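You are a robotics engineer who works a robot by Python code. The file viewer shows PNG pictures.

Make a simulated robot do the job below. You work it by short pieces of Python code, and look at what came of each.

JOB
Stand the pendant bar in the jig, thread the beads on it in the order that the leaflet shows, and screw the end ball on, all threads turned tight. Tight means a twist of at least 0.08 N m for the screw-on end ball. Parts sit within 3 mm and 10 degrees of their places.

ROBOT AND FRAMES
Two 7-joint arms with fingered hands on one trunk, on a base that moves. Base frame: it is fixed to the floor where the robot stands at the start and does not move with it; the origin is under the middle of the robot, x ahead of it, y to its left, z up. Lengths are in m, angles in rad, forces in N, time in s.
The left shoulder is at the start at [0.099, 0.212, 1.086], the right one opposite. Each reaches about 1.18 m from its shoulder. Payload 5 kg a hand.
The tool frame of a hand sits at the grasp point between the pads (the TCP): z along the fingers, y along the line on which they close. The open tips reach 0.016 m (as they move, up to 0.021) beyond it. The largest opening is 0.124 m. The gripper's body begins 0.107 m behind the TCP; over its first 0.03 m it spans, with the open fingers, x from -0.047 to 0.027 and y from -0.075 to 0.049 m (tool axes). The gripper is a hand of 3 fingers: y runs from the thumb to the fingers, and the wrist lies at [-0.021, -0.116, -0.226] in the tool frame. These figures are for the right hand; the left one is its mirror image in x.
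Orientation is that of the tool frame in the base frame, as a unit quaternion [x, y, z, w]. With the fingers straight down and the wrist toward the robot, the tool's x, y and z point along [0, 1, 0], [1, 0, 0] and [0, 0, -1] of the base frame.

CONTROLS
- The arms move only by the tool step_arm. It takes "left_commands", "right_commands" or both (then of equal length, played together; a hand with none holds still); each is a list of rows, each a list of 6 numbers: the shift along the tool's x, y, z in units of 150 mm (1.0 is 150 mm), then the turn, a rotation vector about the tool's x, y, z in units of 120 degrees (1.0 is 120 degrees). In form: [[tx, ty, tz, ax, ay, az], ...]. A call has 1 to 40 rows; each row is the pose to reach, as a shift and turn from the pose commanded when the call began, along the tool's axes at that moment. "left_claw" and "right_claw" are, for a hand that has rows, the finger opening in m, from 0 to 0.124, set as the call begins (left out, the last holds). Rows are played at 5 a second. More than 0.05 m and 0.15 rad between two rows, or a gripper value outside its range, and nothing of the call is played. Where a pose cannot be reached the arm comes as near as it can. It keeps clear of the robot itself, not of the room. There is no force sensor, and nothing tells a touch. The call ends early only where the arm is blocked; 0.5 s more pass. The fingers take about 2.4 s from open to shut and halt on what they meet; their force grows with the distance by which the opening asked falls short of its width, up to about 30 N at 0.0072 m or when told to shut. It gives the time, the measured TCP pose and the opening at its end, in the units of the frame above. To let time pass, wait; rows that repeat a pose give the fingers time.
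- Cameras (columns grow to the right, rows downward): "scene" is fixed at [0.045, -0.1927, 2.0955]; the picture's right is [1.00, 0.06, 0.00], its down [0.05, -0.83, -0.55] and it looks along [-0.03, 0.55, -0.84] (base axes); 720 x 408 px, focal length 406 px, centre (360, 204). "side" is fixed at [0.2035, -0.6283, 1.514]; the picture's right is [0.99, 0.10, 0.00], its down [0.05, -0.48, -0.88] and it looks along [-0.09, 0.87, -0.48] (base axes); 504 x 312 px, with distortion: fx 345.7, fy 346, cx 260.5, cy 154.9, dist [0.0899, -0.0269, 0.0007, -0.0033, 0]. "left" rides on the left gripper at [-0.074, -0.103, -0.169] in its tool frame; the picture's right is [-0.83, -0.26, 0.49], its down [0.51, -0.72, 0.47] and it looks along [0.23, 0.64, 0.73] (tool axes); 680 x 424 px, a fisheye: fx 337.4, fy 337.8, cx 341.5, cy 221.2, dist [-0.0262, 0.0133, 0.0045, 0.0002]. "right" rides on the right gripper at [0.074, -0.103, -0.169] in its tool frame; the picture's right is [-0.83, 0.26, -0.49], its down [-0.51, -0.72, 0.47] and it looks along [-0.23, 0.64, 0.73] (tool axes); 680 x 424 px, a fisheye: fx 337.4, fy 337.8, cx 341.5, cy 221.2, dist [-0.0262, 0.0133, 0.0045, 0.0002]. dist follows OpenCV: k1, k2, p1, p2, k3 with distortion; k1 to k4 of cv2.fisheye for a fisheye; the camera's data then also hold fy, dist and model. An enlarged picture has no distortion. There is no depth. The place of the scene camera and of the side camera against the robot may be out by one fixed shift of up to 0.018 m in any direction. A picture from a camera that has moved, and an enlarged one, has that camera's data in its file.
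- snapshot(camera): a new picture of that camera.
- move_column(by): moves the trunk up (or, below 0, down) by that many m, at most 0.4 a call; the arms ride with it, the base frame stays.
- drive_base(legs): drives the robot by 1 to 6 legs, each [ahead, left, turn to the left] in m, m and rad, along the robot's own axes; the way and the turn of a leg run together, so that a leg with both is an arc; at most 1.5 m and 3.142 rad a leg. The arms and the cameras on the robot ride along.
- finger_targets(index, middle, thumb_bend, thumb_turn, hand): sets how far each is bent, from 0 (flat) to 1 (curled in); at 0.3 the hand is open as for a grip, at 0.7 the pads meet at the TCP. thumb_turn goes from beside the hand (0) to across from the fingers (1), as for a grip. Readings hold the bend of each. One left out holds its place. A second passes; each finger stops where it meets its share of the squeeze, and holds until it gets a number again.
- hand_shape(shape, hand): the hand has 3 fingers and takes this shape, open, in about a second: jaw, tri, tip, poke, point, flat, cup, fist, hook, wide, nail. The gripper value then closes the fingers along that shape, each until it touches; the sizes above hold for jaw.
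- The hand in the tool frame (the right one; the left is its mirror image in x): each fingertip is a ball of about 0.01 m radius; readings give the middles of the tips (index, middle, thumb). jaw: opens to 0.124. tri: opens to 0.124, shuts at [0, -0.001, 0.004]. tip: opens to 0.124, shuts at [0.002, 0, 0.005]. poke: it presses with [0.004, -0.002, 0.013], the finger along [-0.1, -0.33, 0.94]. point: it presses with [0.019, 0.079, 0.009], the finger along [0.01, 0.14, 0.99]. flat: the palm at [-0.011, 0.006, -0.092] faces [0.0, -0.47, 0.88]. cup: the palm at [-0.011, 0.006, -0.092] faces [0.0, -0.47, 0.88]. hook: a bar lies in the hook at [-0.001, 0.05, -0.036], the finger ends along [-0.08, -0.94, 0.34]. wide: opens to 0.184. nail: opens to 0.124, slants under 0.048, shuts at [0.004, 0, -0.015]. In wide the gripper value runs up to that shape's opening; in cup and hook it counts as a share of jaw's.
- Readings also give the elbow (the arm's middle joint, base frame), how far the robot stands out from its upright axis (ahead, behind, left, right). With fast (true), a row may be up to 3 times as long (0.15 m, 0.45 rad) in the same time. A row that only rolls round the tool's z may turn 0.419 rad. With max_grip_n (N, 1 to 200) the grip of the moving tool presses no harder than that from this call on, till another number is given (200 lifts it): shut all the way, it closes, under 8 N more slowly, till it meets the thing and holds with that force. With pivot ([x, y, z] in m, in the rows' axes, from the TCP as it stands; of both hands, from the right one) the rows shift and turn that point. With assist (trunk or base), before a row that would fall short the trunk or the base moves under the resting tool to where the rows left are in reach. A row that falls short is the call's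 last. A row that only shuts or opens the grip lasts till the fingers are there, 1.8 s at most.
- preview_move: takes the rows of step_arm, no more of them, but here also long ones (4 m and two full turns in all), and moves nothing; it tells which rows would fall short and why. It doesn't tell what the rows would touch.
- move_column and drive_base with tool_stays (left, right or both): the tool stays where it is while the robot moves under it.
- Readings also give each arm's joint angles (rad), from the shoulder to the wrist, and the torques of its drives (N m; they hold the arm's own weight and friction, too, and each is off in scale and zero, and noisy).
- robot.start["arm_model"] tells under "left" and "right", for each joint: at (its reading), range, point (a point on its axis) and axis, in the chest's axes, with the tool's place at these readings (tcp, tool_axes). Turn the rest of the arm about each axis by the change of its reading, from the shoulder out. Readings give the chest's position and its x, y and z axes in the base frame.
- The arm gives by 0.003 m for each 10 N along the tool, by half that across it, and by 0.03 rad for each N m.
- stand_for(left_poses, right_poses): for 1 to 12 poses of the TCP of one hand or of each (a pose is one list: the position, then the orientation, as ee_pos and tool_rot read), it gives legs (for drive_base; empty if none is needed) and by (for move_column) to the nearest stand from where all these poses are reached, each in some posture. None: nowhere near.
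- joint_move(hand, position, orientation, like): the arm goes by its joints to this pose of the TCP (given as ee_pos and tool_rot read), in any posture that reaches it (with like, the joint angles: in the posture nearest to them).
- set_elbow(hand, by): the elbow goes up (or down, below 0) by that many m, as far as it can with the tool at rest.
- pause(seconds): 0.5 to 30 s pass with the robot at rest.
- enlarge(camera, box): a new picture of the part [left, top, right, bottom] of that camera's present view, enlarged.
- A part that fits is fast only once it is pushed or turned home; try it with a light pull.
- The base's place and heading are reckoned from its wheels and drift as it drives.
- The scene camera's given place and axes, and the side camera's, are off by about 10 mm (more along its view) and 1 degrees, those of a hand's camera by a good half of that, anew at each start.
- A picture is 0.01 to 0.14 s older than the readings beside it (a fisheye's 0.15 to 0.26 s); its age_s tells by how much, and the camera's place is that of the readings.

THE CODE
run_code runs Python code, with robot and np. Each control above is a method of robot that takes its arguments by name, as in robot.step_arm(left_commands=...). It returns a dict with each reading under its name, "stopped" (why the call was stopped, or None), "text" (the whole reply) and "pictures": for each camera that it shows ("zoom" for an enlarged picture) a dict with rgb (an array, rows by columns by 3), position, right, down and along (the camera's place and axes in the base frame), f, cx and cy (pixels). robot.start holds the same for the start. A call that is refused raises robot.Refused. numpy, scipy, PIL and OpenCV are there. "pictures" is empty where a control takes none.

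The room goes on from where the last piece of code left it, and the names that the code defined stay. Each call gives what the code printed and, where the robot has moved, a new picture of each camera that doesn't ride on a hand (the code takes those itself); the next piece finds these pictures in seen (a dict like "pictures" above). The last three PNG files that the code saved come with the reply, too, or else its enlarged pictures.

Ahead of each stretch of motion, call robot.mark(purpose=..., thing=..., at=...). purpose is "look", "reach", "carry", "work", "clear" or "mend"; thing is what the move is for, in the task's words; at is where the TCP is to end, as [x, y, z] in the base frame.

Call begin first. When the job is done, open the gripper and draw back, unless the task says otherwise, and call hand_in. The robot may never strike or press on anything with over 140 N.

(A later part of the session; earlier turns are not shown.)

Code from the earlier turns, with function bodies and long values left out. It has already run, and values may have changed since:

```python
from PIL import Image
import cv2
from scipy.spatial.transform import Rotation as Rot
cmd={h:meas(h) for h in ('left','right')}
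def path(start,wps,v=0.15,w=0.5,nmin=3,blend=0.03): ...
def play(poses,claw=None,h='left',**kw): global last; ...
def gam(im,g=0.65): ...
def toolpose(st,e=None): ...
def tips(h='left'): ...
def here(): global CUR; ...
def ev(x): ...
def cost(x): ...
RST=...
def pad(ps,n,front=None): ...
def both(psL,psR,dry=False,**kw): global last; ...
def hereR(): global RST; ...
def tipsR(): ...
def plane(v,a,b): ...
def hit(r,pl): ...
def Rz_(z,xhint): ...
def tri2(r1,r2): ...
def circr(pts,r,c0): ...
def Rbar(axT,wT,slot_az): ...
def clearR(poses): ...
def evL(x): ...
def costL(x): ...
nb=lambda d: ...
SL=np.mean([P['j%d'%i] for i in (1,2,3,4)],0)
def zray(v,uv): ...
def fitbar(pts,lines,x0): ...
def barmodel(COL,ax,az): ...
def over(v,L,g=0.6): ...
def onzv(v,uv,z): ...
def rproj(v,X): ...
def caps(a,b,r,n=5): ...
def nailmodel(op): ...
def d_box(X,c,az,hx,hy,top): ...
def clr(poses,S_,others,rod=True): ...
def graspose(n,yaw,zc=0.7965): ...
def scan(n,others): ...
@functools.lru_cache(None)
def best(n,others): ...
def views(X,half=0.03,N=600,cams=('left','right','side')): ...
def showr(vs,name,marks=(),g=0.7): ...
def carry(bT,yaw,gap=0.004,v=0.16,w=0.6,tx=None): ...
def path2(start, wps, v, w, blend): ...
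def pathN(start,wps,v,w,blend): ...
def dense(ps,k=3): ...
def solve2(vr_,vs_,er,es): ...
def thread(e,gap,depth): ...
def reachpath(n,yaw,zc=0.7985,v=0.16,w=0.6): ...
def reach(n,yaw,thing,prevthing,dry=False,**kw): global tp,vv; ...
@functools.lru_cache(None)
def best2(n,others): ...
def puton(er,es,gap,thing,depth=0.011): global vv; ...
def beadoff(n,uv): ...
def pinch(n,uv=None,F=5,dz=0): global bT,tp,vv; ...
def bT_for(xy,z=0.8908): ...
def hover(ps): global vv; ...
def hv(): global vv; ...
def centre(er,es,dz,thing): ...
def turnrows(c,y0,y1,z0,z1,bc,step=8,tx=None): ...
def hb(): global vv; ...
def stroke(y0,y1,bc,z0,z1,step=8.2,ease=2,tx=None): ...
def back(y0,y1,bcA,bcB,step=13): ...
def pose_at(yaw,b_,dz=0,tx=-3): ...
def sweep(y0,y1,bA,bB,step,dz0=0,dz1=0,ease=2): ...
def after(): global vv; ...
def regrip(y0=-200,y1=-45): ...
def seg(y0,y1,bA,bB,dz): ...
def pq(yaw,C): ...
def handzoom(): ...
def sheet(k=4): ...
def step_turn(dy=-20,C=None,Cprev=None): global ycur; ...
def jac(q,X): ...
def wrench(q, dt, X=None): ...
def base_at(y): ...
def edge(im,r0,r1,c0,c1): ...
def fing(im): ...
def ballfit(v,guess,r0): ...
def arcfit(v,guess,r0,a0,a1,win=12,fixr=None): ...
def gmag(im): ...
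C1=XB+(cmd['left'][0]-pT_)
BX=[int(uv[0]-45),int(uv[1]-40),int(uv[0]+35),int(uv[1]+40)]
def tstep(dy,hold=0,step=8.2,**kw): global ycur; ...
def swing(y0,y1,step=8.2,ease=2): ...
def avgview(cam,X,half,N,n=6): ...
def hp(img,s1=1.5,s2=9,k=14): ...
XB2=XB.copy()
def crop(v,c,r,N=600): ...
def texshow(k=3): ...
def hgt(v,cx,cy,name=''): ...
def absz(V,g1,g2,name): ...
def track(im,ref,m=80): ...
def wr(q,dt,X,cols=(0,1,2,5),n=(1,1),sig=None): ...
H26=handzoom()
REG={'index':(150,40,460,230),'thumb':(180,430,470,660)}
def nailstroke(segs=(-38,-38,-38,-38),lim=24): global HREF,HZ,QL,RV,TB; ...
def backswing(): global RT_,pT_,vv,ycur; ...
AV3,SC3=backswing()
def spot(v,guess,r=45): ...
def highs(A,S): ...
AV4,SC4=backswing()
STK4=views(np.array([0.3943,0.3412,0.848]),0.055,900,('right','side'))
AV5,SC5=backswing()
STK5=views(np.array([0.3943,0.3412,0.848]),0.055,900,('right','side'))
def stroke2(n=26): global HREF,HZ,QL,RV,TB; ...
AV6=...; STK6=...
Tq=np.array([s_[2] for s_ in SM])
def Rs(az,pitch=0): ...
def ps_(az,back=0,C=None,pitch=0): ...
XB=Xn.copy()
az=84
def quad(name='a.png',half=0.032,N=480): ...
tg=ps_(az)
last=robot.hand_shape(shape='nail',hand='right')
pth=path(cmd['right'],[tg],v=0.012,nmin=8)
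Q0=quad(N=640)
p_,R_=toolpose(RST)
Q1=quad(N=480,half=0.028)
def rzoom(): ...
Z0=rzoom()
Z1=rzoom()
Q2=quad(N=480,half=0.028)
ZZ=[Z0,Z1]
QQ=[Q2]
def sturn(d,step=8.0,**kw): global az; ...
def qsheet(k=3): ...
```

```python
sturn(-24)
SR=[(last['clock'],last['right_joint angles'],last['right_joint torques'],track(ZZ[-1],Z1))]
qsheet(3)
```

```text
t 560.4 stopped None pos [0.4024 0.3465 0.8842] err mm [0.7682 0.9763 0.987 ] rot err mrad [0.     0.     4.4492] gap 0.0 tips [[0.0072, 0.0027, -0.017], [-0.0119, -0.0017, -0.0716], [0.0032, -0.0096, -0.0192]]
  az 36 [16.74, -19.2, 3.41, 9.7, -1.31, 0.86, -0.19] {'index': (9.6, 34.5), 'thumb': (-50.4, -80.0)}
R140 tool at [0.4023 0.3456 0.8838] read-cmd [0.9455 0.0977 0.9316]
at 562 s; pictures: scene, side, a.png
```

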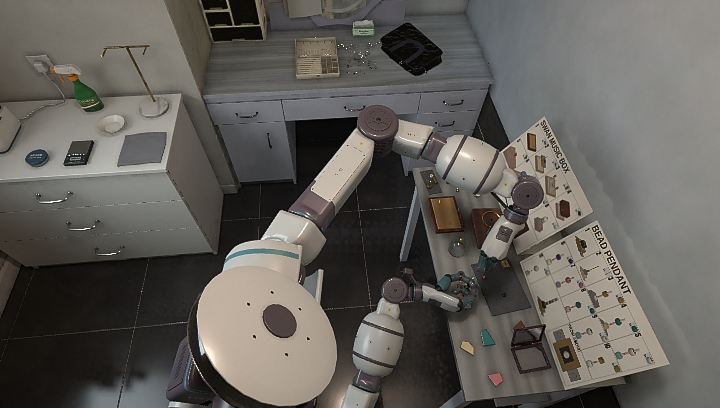

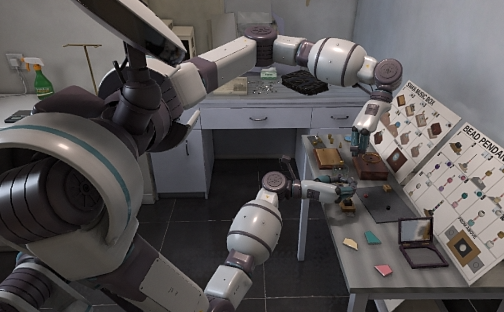

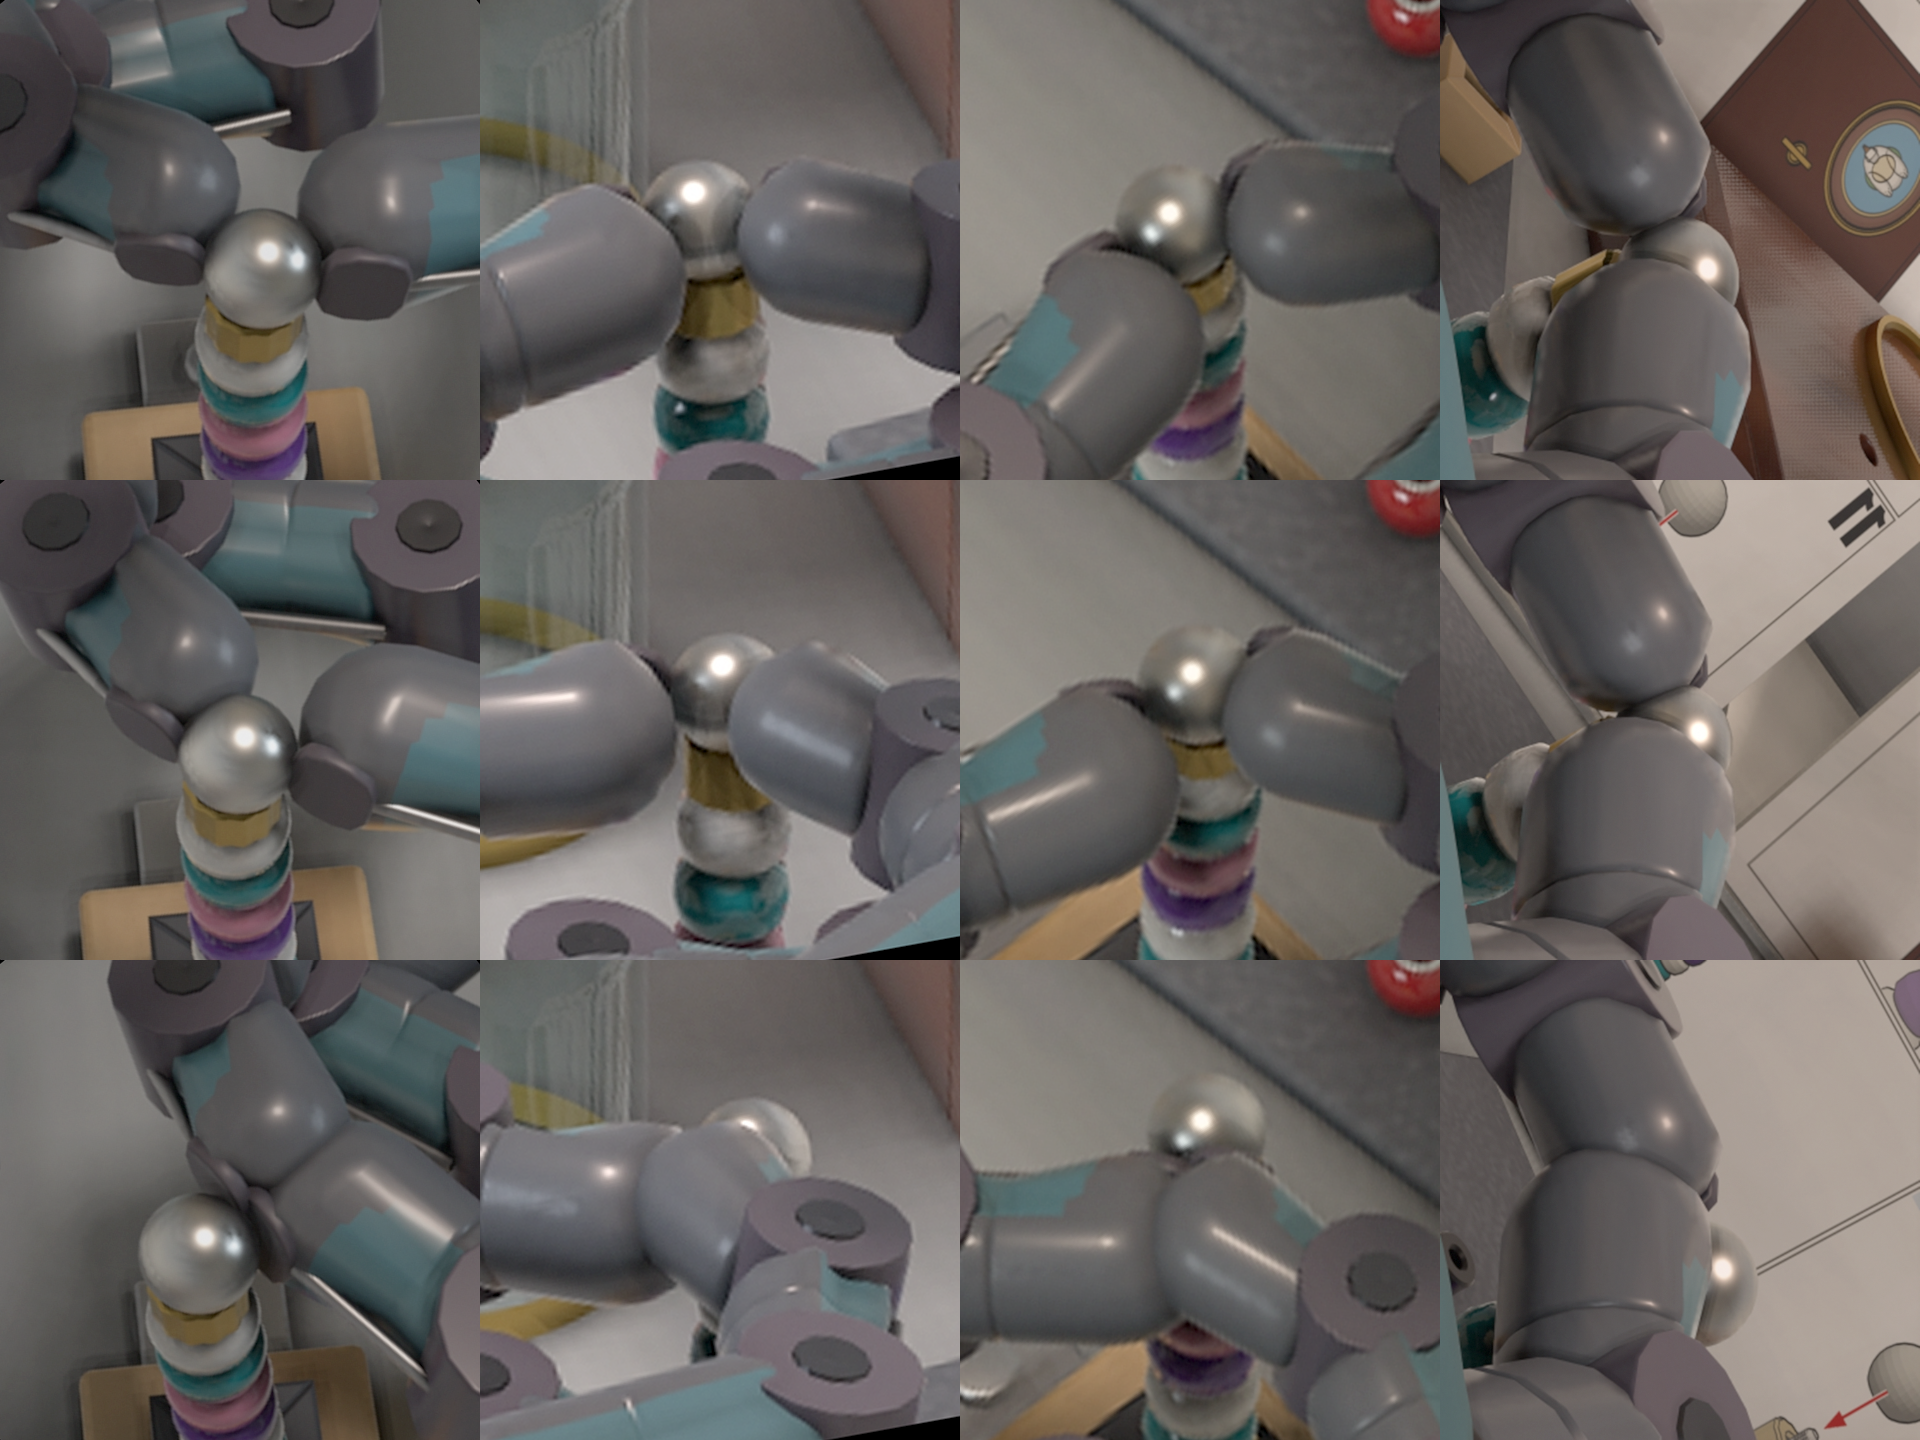

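```python
robot.mark(purpose='mend',thing='end ball',at=[float(x) for x in cmd['right'][0]])
play([ps_(az)]*3,claw=0.032,h='right')
here(); Q0=quad(N=480)
w=views(SL+[0,0,0.036],0.05,960,('left',))
Image.fromarray(np.hstack([np.vstack([np.hstack([gam(v['rgb'],0.7) for v in Q0[:2]]),np.hstack([gam(v['rgb'],0.7) for v in Q0[2:]])]),gam(w[0]['rgb'],0.6)])).save('a.png')
def shf(a,b,box,m=14):
    x0,y0,x1,y1=box; ga,gb=[cv2.GaussianBlur(i.astype(np.float32),(0,0),1.0) for i in (a,b)]
    r=cv2.matchTemplate(gb[y0-m:y1+m,x0-m:x1+m],ga[y0:y1,x0:x1],cv2.TM_CCOEFF_NORMED); j,i=np.unravel_index(r.argmax(),r.shape)
    sub=lambda l,c,h:0.5*(l-h)/(l-2*c+h)
    if not(0<i<2*m and 0<j<2*m): return (np.nan,np.nan)
    return (i-m+sub(r[j,i-1],r[j,i],r[j,i+1]),j-m+sub(r[j-1,i],r[j,i],r[j+1,i]))
bx={'balltop':(405,58,485,100),'ball':(410,70,490,150),'g/w':(425,222,490,252),'w/t':(415,295,490,325),'t/p':(415,368,490,398),'p/p':(415,440,490,472),'p/w':(415,512,490,544),'w/t2':(415,585,490,615),'t/g':(420,655,490,685),'collar':(400,720,505,750),'jigR':(520,705,595,740),'jigL':(310,698,400,745),'11':(312,150,365,218)}
for n,b in bx.items():
    print(n,[np.round(np.array(shf(STK4[0]['rgb'],S_[0]['rgb'],b))*0.1222,2) for S_ in (STK5,STK6)])
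```

```text
t 563.7 stopped None pos [0.4021 0.3468 0.884 ] err mm [0.4682 1.2763 0.787 ] rot err mrad [-0.4711 -3.1277  3.1049] gap 0.0321 tips [[0.0042, 0.0261, -0.0139], [-0.0123, -0.0052, -0.0561], [0.0034, -0.0276, -0.016]]
L141 tool at [0.4141 0.3742 0.968 ] read-cmd [-2.6337 -2.1623  1.4738]
R142 tool at [0.4022 0.3457 0.8837] read-cmd [0.8348 0.2657 0.7457]
balltop [array([0.05, 0.3 ]), array([-0.16, -1.46])]
ball [array([0.03, 0.29]), array([-0.19, -1.46])]
g/w [array([0.2, 0.3]), array([-0.18, -1.44])]
w/t [array([0.07, 0.26]), array([-0.24, -1.48])]
t/p [array([0.02, 0.25]), array([-0.11, -1.5 ])]
p/p [array([-0. ,  0.2]), array([-0.32, -1.54])]
p/w [array([-0.13,  0.18]), array([-0.52, -1.57])]
w/t2 [array([-0.05,  0.14]), array([-0.34, -1.58])]
t/g [array([-0.05,  0.11]), array([-0.27, -1.6 ])]
collar [array([0.01, 0.13]), array([-0.23, -1.6 ])]
jigR [array([0.19, 0.15]), array([ 0.18, -1.47])]
jigL [array([0.12, 0.17]), array([ 0.07, -1.49])]
11 [array([0.11, 0.14]), array([ 0.18, -1.07])]
at 564 s; pictures: scene, side, a.png
```

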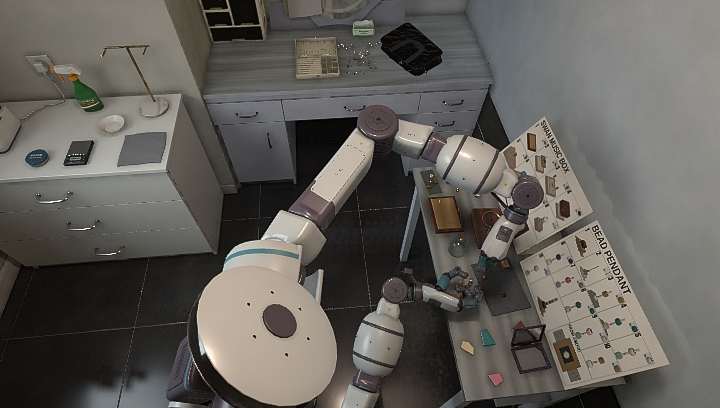

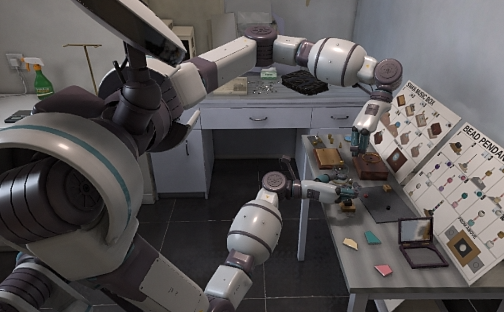

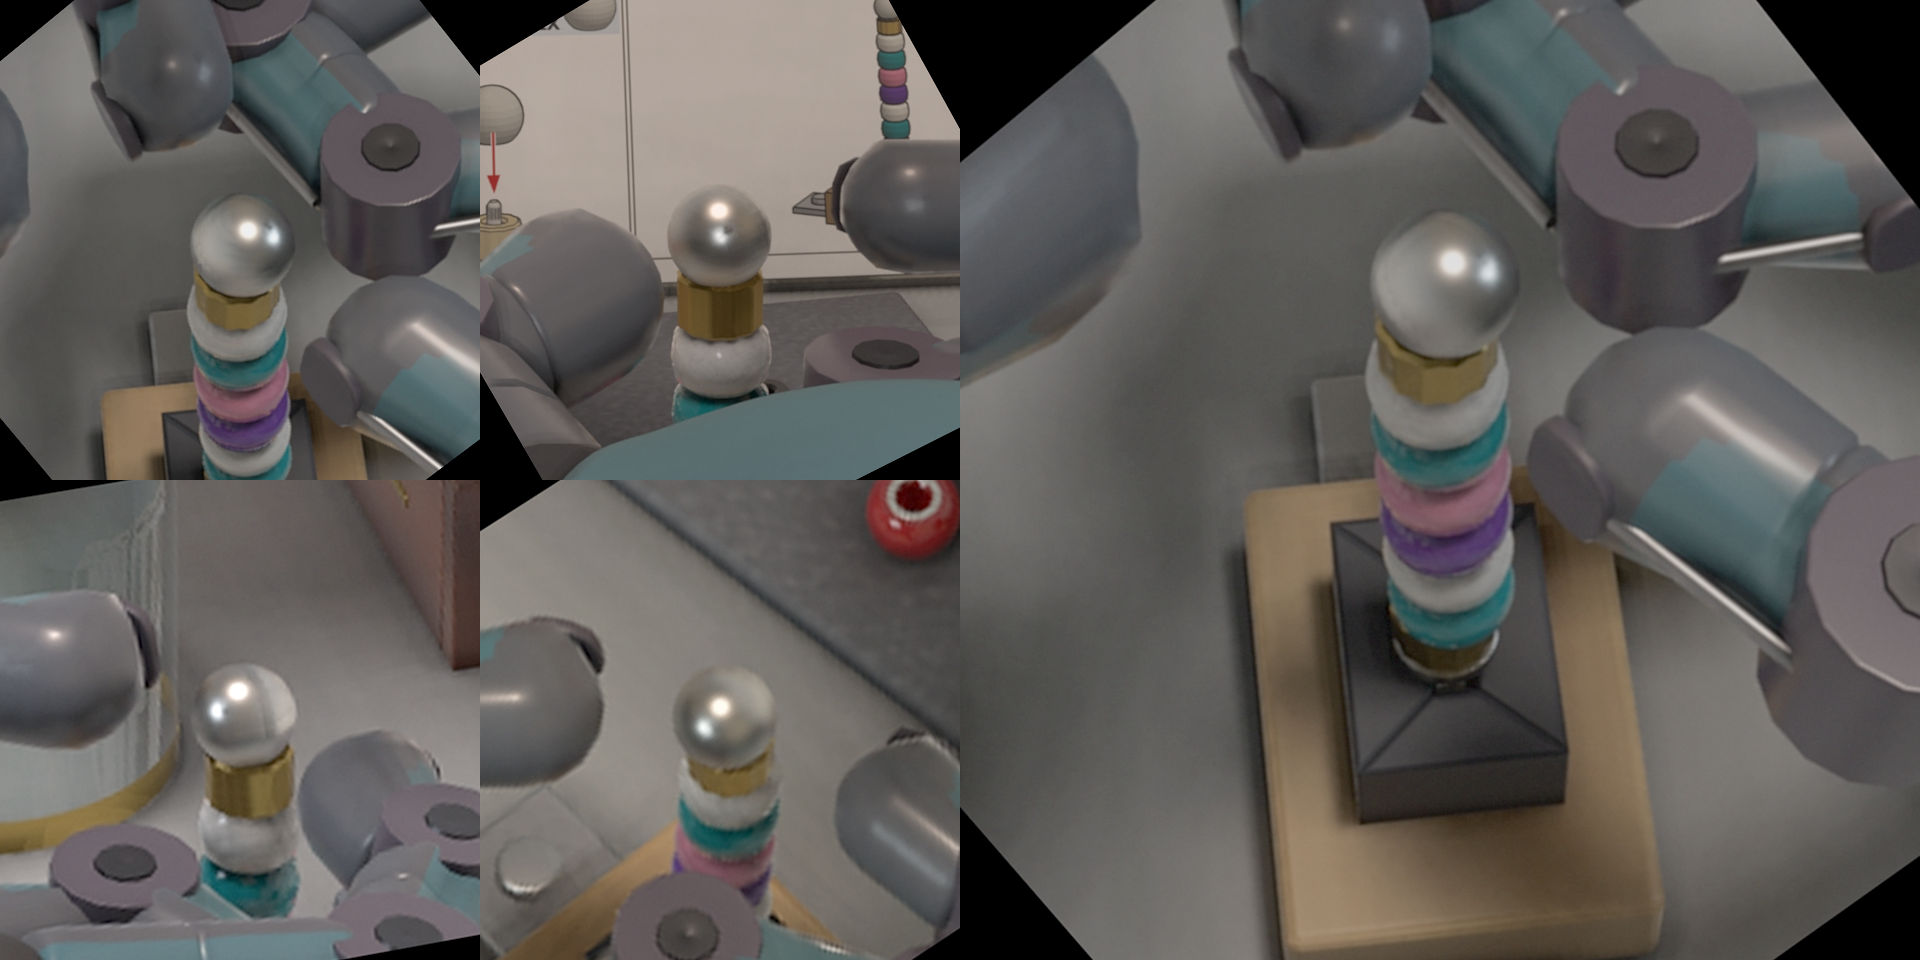

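```python
R_obs=np.array([[-0.0108,0.6385,0.7696],[-0.1437,-0.7626,0.6307],[0.9896,-0.1038,0.1]]); R_obs=Rot.from_matrix(R_obs).as_matrix()
psR=path(cmd['right'],[ps_(az,0.045),(np.array([0.3206,0.2816,0.8328]),R_obs)],v=0.09,blend=0.025)
bq=np.array([-0.0044,-0.0012,-0.0092]); ycur=-50
pe,Re=pq(ycur,C1)
pl_=path(cmd['left'],[(pe+[0,0,0.03],Re),(pe,Re)],v=0.085,w=0.55,blend=0.015)
print(len(psR),len(pl_))
psL=[cmd['left']]*2+pl_+[pl_[-1]]*2
n_=max(len(psL),len(psR)); psL+=[psL[-1]]*(n_-len(psL)); psR+=[psR[-1]]*(n_-len(psR))
print(n_,[ (round(l[0][2],3),round(float(np.linalg.norm(r[0][:2]-XB[:2])),3)) for l,r in zip(psL,psR)])
robot.mark(purpose='reach',thing='end ball',at=[float(x) for x in pe])
if both(psL,psR):
    last=robot.pause(seconds=0.6)
    here(); hereR()
    vv=views(XB,0.024,640); tp=tips(); showr(vv,'a.png',[tp[0],tp[2]])
    STK7=views(np.array([0.3943,0.3412,0.848]),0.055,900,('right','side'))
    for n,b in bx.items():
        print(n,[np.round(np.array(shf(STK4[0]['rgb'],S_[0]['rgb'],b,m=30))*0.1222,2) for S_ in (STK5,STK6,STK7)])
    Image.fromarray(np.hstack([gam(S_[0]['rgb'],0.7)[:,250:650] for S_ in (STK4,STK5,STK6,STK7)])).save('b.png')
    AV8,SC8={c:avgview(c,XB2,0.009,600) for c in ('side',)},avgview('scene',XB2,0.012,600); print(highs(AV8,SC8))
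```

```text
10 17
21 [(np.float64(0.967), 0.002), (np.float64(0.967), 0.009), (np.float64(0.965), 0.022), (np.float64(0.963), 0.037), (np.float64(0.959), 0.05), (np.float64(0.956), 0.062), (np.float64(0.951), 0.073), (np.float64(0.947), 0.083), (np.float64(0.942), 0.09), (np.float64(0.937), 0.095), (np.float64(0.931), 0.095), (np.float64(0.926), 0.095), (np.float64(0.921), 0.095), (np.float64(0.917), 0.095), (np.float64(0.912), 0.095), (np.float64(0.903), 0.095), (np.float64(0.893), 0.095), (np.float64(0.885), 0.095), (np.float64(0.879), 0.095), (np.float64(0.879), 0.095), (np.float64(0.879), 0.095)]
left t 568.0 None [0.398  0.3436 0.8786] [-2.7095 -0.1611 -0.4986] 0.0269 [[-0.0042, 0.0234, -0.0148], [0.0133, -0.0041, -0.0568], [-0.003, -0.0243, -0.0165]]
right t 568.0 None [0.3211 0.2808 0.8325] [ 0.5 -0.8 -0.3] 0.0321 [[0.0042, 0.0261, -0.0139], [-0.0123, -0.0052, -0.0561], [0.0034, -0.0276, -0.016]]
L143 tool at [0.3979 0.3433 0.8788] read-cmd [-3.5665 -0.3262 -0.8881]
R144 tool at [0.321  0.2807 0.8324] read-cmd [ 0.5755 -1.3412 -0.599 ]
balltop [array([0.05, 0.3 ]), array([-0.16, -1.46]), array([-1.26,  1.65])]
ball [array([0.03, 0.29]), array([-0.19, -1.46]), array([-1.29,  1.66])]
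g/w [array([0.2, 0.3]), array([-0.18, -1.44]), array([-1.52,  1.48])]
w/t [array([0.07, 0.26]), array([-0.24, -1.48]), array([-1.43,  1.4 ])]
t/p [array([0.02, 0.25]), array([-0.11, -1.5 ]), array([-1.52,  1.38])]
p/p [array([-0. ,  0.2]), array([-0.32, -1.54]), array([-1.44,  1.3 ])]
p/w [array([-0.13,  0.18]), array([-0.52, -1.57]), array([-1.66,  1.27])]
w/t2 [array([-0.05,  0.14]), array([-0.34, -1.58]), array([-1.23,  1.18])]
t/g [array([-0.05,  0.11]), array([-0.27, -1.6 ]), array([-1.09,  1.22])]
collar [array([0.01, 0.13]), array([-0.23, -1.6 ]), array([-1.15,  1.12])]
jigR [array([0.19, 0.15]), array([ 0.18, -1.47]), array([-0.41,  0.02])]
jigL [array([0.12, 0.17]), array([ 0.07, -1.49]), array([-0.66,  1.07])]
11 [array([0.11, 0.14]), array([ 0.18, -1.07]), array([1.3 , 0.32])]
side grain diff 0.8157675925925926
scene grain diff 0.759950925925926
[392.2442 340.4946 890.1865]
at 569 s; pictures: scene, side, a.png, b.png
```

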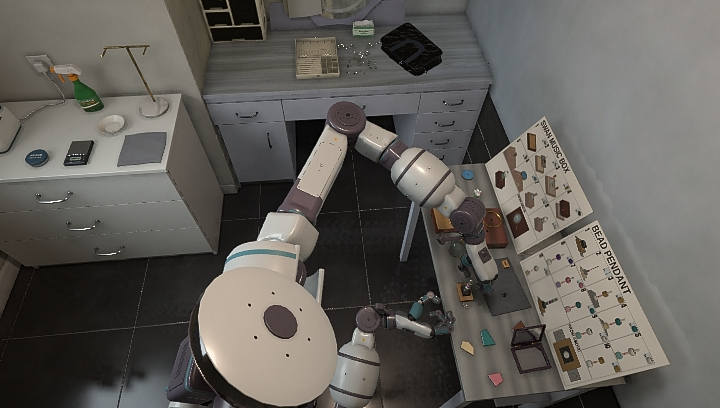

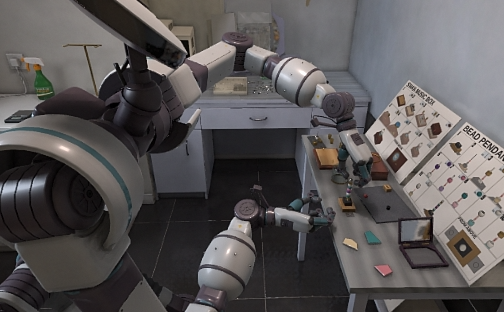

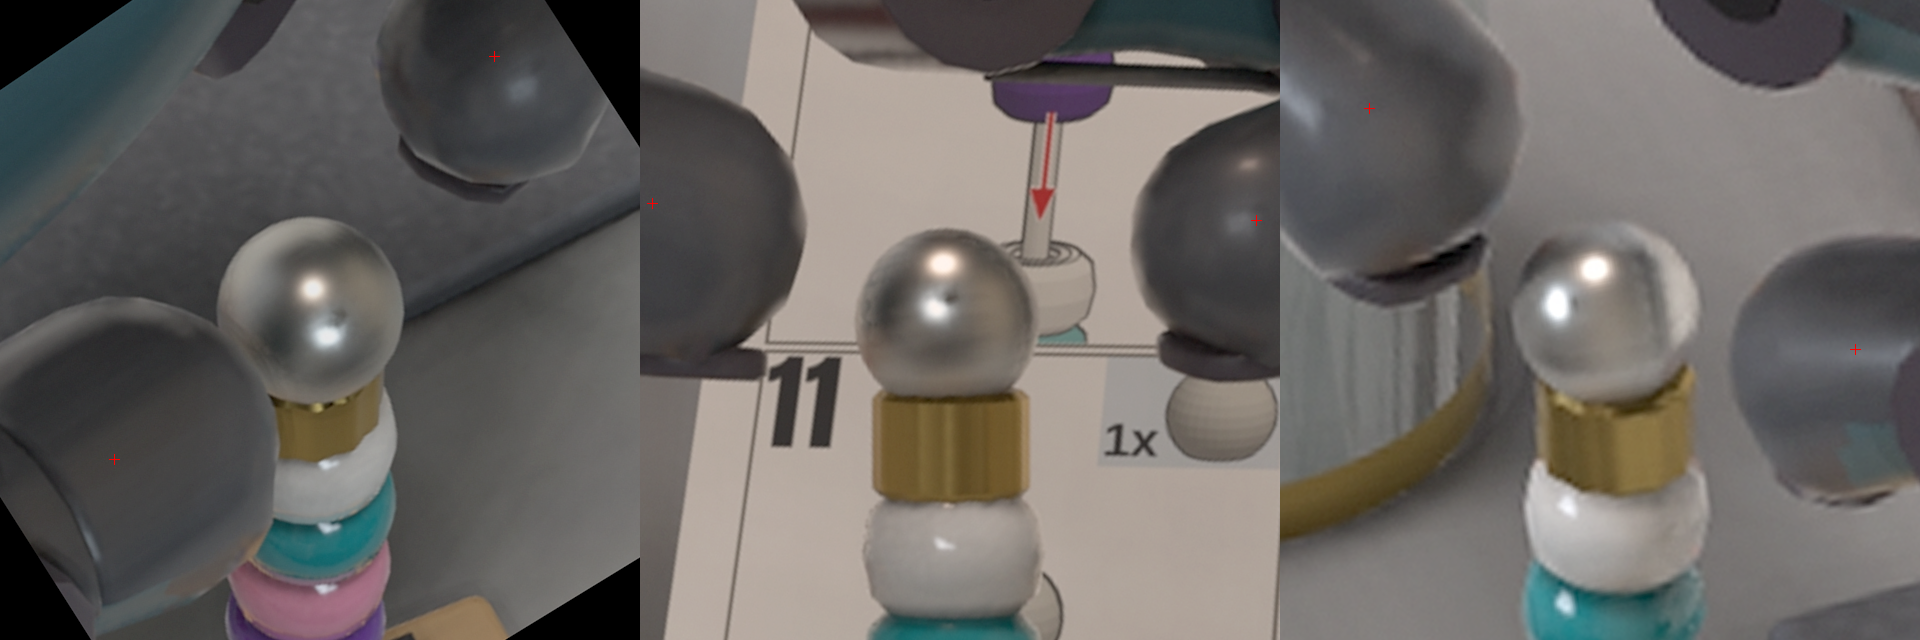

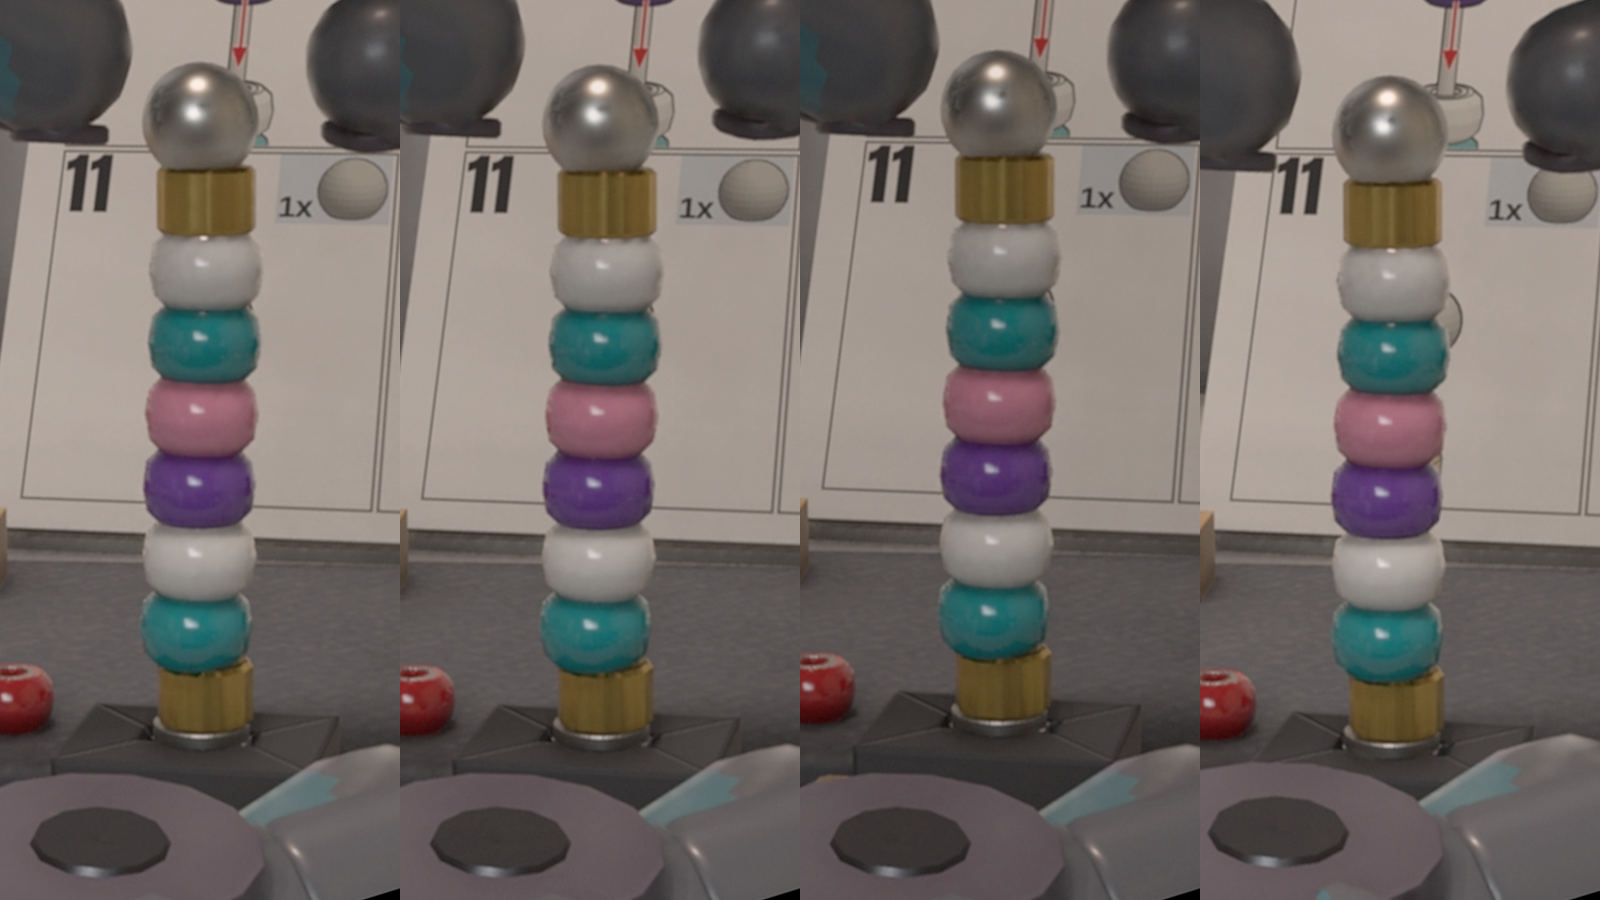

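```python
bq=np.array([-0.0044,-0.0012,-0.0083]); sx=0.0
def pqs(yaw,s,dz=0):
    p,R=pq(yaw,C1); return (p-R[:,0]*s/1000+[0,0,dz/1000],R)
robot.mark(purpose='work',thing='end ball',at=[float(x) for x in pqs(-80,7)[0]])
play([pqs(ycur,0)]*2,claw=0.0,max_grip_n=6)
play([cmd['left']]*6,claw=0.0,max_grip_n=30)
B50=np.array([last['left_joint torques']]+[robot.pause(seconds=0.5)['left_joint torques'] for _ in range(2)]).mean(0); B114=Tq[6:].mean(0); print(B50.round(2),B114.round(2))
HREF=handzoom(); print('grip vs H26',track(HREF,H26))
HZ=[HREF]; TB=views(SL+[0,0,0.002],0.012,400,('side',)); RV=views(XB+[0,0,-0.004],0.018,400,('right',))
def force(r=None):
    r=r or last; t=(ycur+50)/(-64); base=B50+(B114-B50)*t
    w,sd,res=wr(r['left_joint angles'],np.array(r['left_joint torques'])-base,XB,cols=(0,1,2),n=(1,1e9),sig=np.array([0.6,0.6,0.6,0.4,0.12,0.12,0.1]))
    return (cmd['left'][1].T@w).round(1)
SS=[]
def mv(yaw,s,n=2,dz=0):
    global ycur,sx
    play([pqs(ycur+(yaw-ycur)*(k+1)/n,sx+(s-sx)*(k+1)/n,dz) for k in range(n)]); ycur,sx=yaw,s
    HZ.append(handzoom()); TB.extend(views(SL+[0,0,0.002],0.012,400,('side',))); RV.extend(views(XB+[0,0,-0.004],0.018,400,('right',)))
    tr=track(HZ[-1],H26); F=force(); SS.append((ycur,sx,F,tr)); print('>>> yaw',ycur,'s',sx,'F tool',F,tr); return F,tr
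if last['left_finger_gap']>0.001:
    mv(-70,4.0,4)
    mv(-74,6.0,2)
sheet(4)
```

```text
t 570.5 stopped None pos [0.399  0.3428 0.8798] err mm [-1.7095 -0.9611 -0.1986] rot err mrad [-1.3678  3.758  -6.569 ] gap 0.0055 tips [[-0.0061, 0.0109, -0.0141], [0.0128, -0.005, -0.0656], [-0.0028, -0.0169, -0.0165]]
t 571.9 stopped None pos [0.3989 0.3427 0.8803] err mm [-1.8095 -1.0611  0.3014] rot err mrad [-1.3678  3.758  -6.569 ] gap 0.0039 tips [[-0.0061, 0.0109, -0.0141], [0.0127, -0.003, -0.0715], [-0.003, -0.0156, -0.0165]]
[16.7  -8.3  15.17 -0.56  0.55 -0.48  0.57] [22.19 -3.88 14.09 -0.9   1.25  0.8   0.52]
grip vs H26 {'index': (1.0, -9.5), 'thumb': (7.6, -2.3)}
t 574.2 stopped None pos [0.3957 0.338  0.8793] err mm [-1.6539 -2.8613 -0.6986] rot err mrad [ 1.6222  2.3167 -1.3433] gap 0.0041 tips [[-0.0082, 0.0117, -0.0144], [0.0127, -0.003, -0.0715], [-0.0046, -0.0162, -0.0161]]
>>> yaw -70 s 4.0 F tool [-1.5  0.3 -4.5] {'index': (7.4, -15.4), 'thumb': (34.7, -19.7)}
t 575.1 stopped None pos [0.3928 0.3398 0.8805] err mm [-2.5603 -0.4576  0.5014] rot err mrad [ 1.7015  2.2579 -4.5057] gap 0.0029 tips [[-0.0057, 0.0106, -0.0138], [0.0134, -0.0029, -0.0716], [-0.0038, -0.0156, -0.0162]]
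>>> yaw -74 s 6.0 F tool [ 0.1  1.2 -2. ] {'index': (15.5, -19.7), 'thumb': (23.4, -13.3)}
at 575 s; pictures: scene, side, a.png
```

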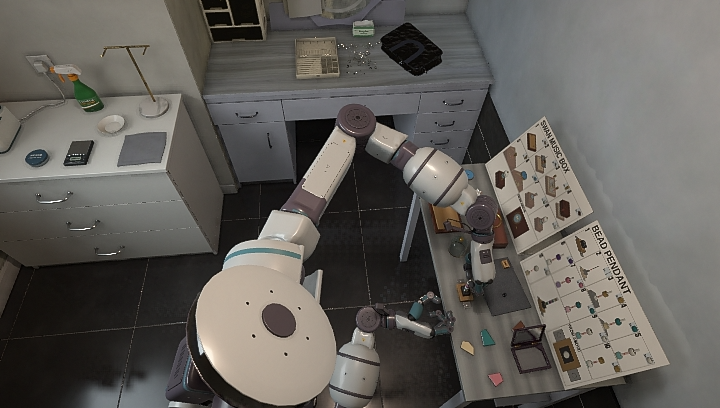

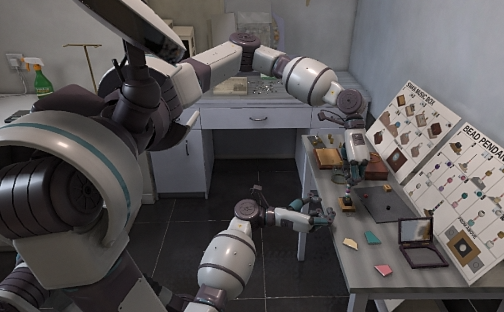

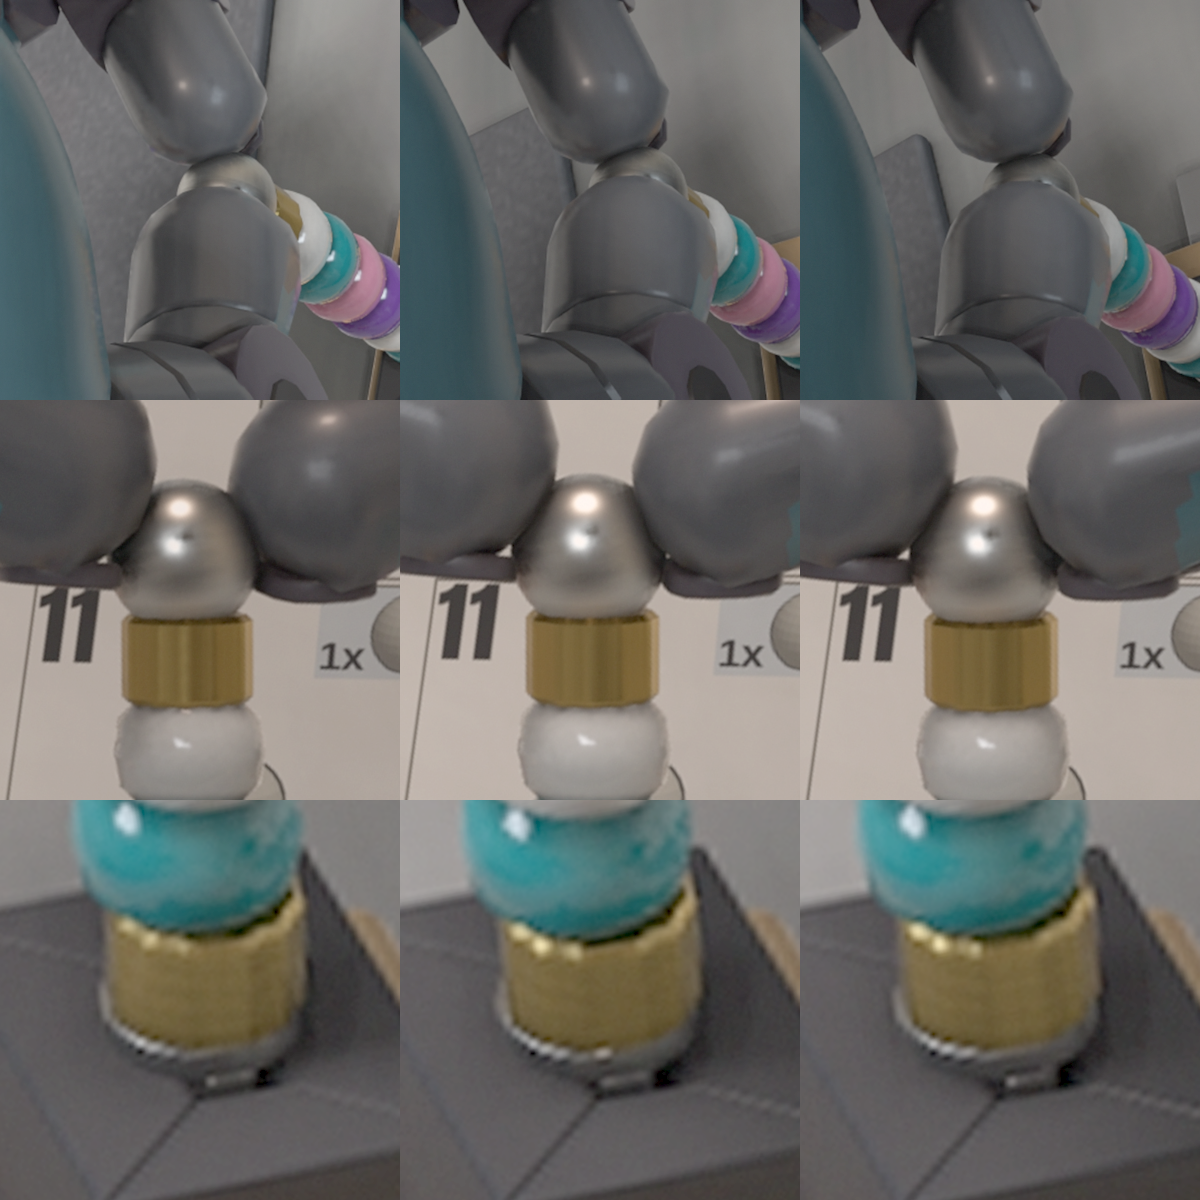

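```python
F,tr=mv(-86,8.0,3)
if F[0]>-6 and last['left_finger_gap']>0.001:
    F,tr=mv(-92,9.5,2)
r_=robot.pause(seconds=0.5); print('held',force(r_),track(handzoom(),H26),r_['left_joint torques'])
sheet(4)
```

```text
t 576.5 stopped None pos [0.3918 0.3383 0.8807] err mm [-1.2601 -2.1039  0.7014] rot err mrad [-1.9998 -0.0698 -5.771 ] gap 0.002 tips [[-0.006, 0.0108, -0.0132], [0.0133, -0.0031, -0.0701], [-0.0038, -0.0156, -0.0162]]
>>> yaw -86 s 8.0 F tool [ 0.3  0.7 -2.4] {'index': (39.0, -34.3), 'thumb': (33.1, -15.8)}
t 577.3 stopped None pos [0.3902 0.3381 0.8805] err mm [-1.2288 -2.7308  0.5014] rot err mrad [-2.0692 -3.964   2.9093] gap 0.002 tips [[-0.006, 0.0108, -0.0132], [0.0133, -0.0031, -0.0701], [-0.0037, -0.0162, -0.015]]
>>> yaw -92 s 9.5 F tool [-2.2  0.6 -1.5] {'index': (2.2, -6.9), 'thumb': (21.3, -10.8)}
held [-2.1  0.6 -2.3] {'index': (1.7, -5.6), 'thumb': (24.0, -11.7)} [20.59, -5.06, 15.12, -0.07, 1.6, 0.76, 0.61]
at 578 s; pictures: scene, side, a.png
```

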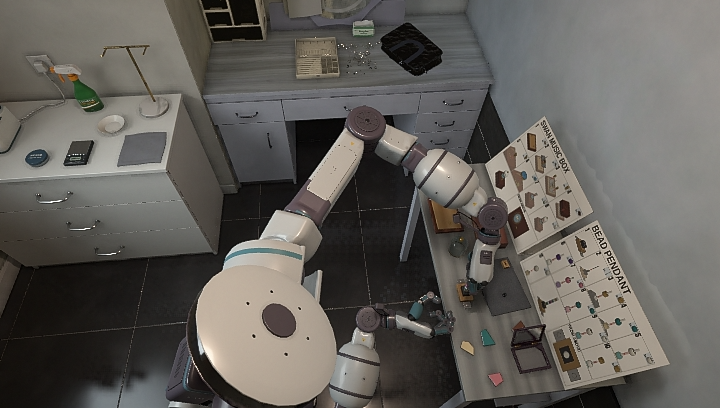

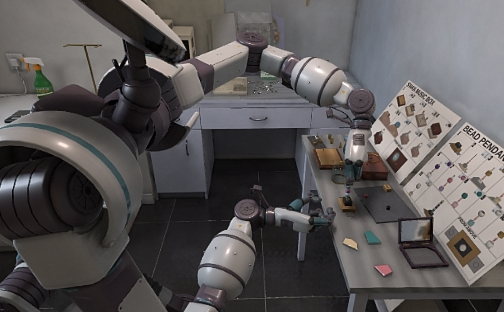

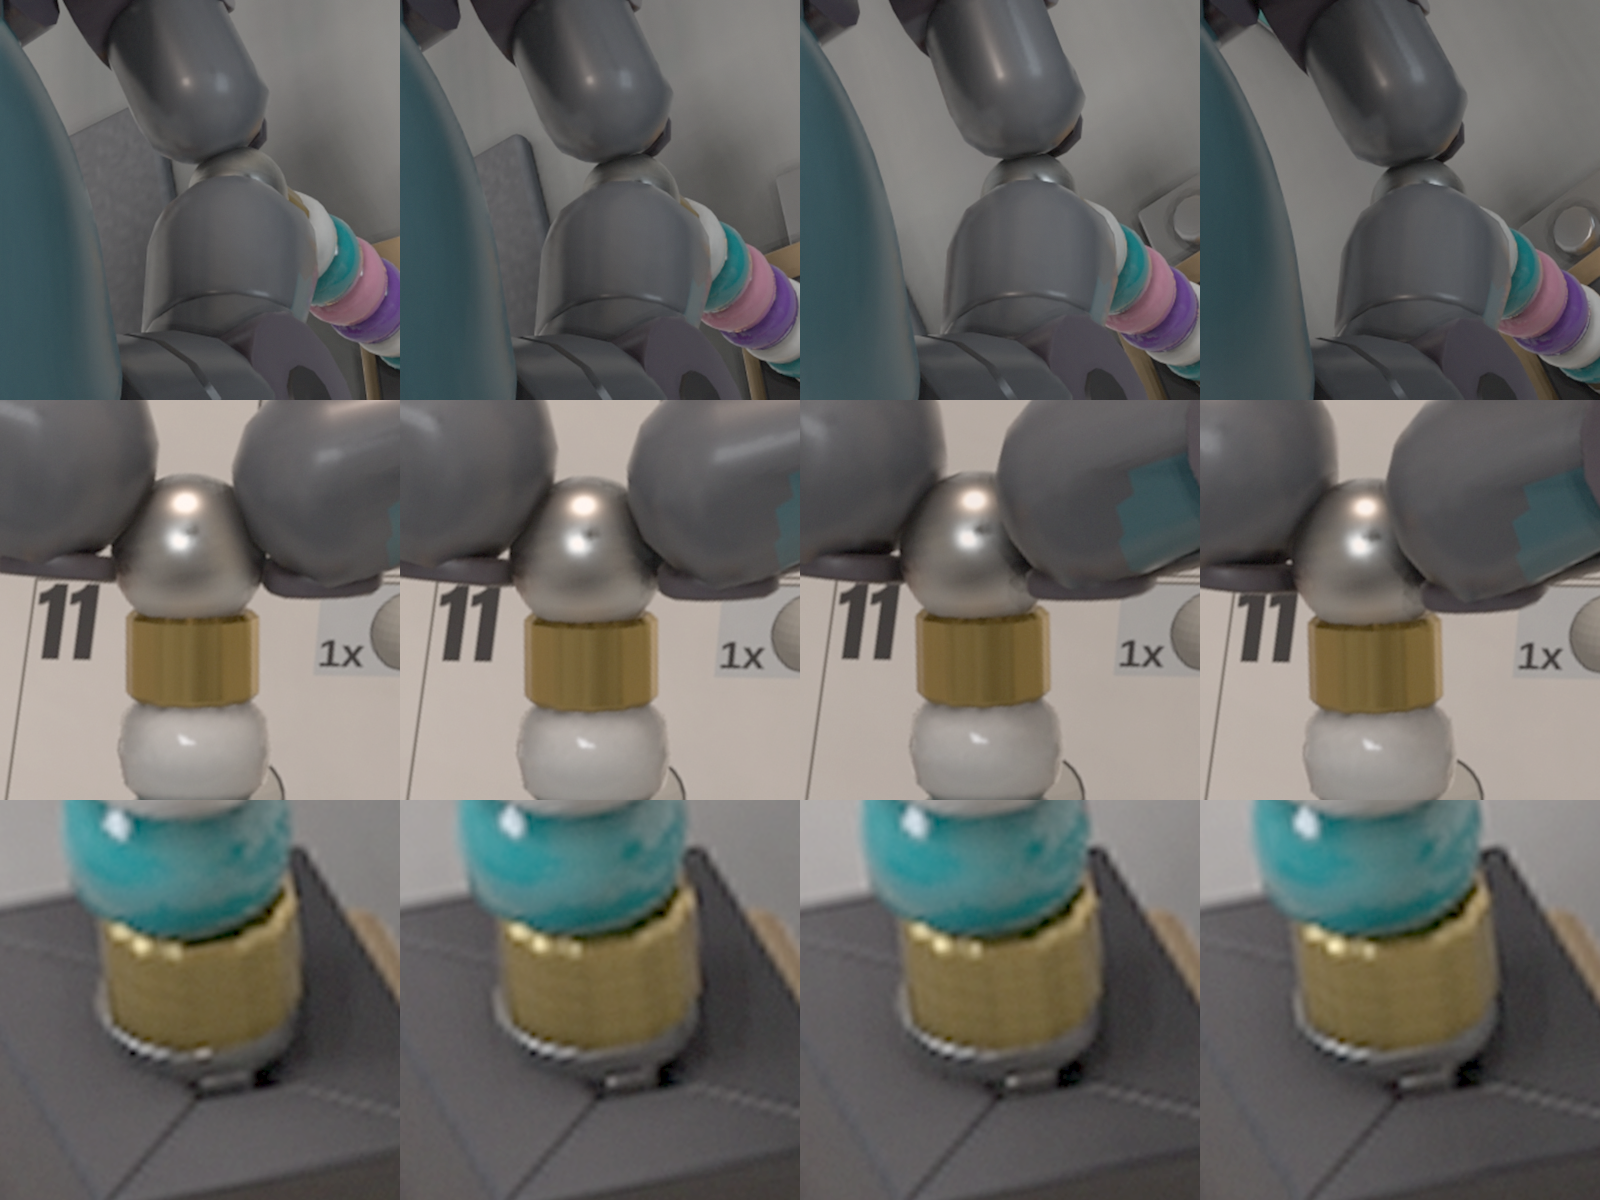

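```python
def hpf(f,s1=1.5,s2=10,g=14):
    a=np.log(f.mean(2)+8); d=cv2.GaussianBlur(a,(0,0),s1)-cv2.GaussianBlur(a,(0,0),s2); return np.clip(128+g*128*d,0,255).astype(np.uint8)
r1=np.hstack([hpf(A['right']['f32'],2,9,16) for A in (AV3,AV4,AV5)])
r2=np.hstack([hpf(A['side']['f32'],3,14,16) for A in (AV5,AV6,AV8)])
Image.fromarray(np.vstack([r1,r2])).save('a.png')
```

```text
at 578 s; pictures: a.png
```

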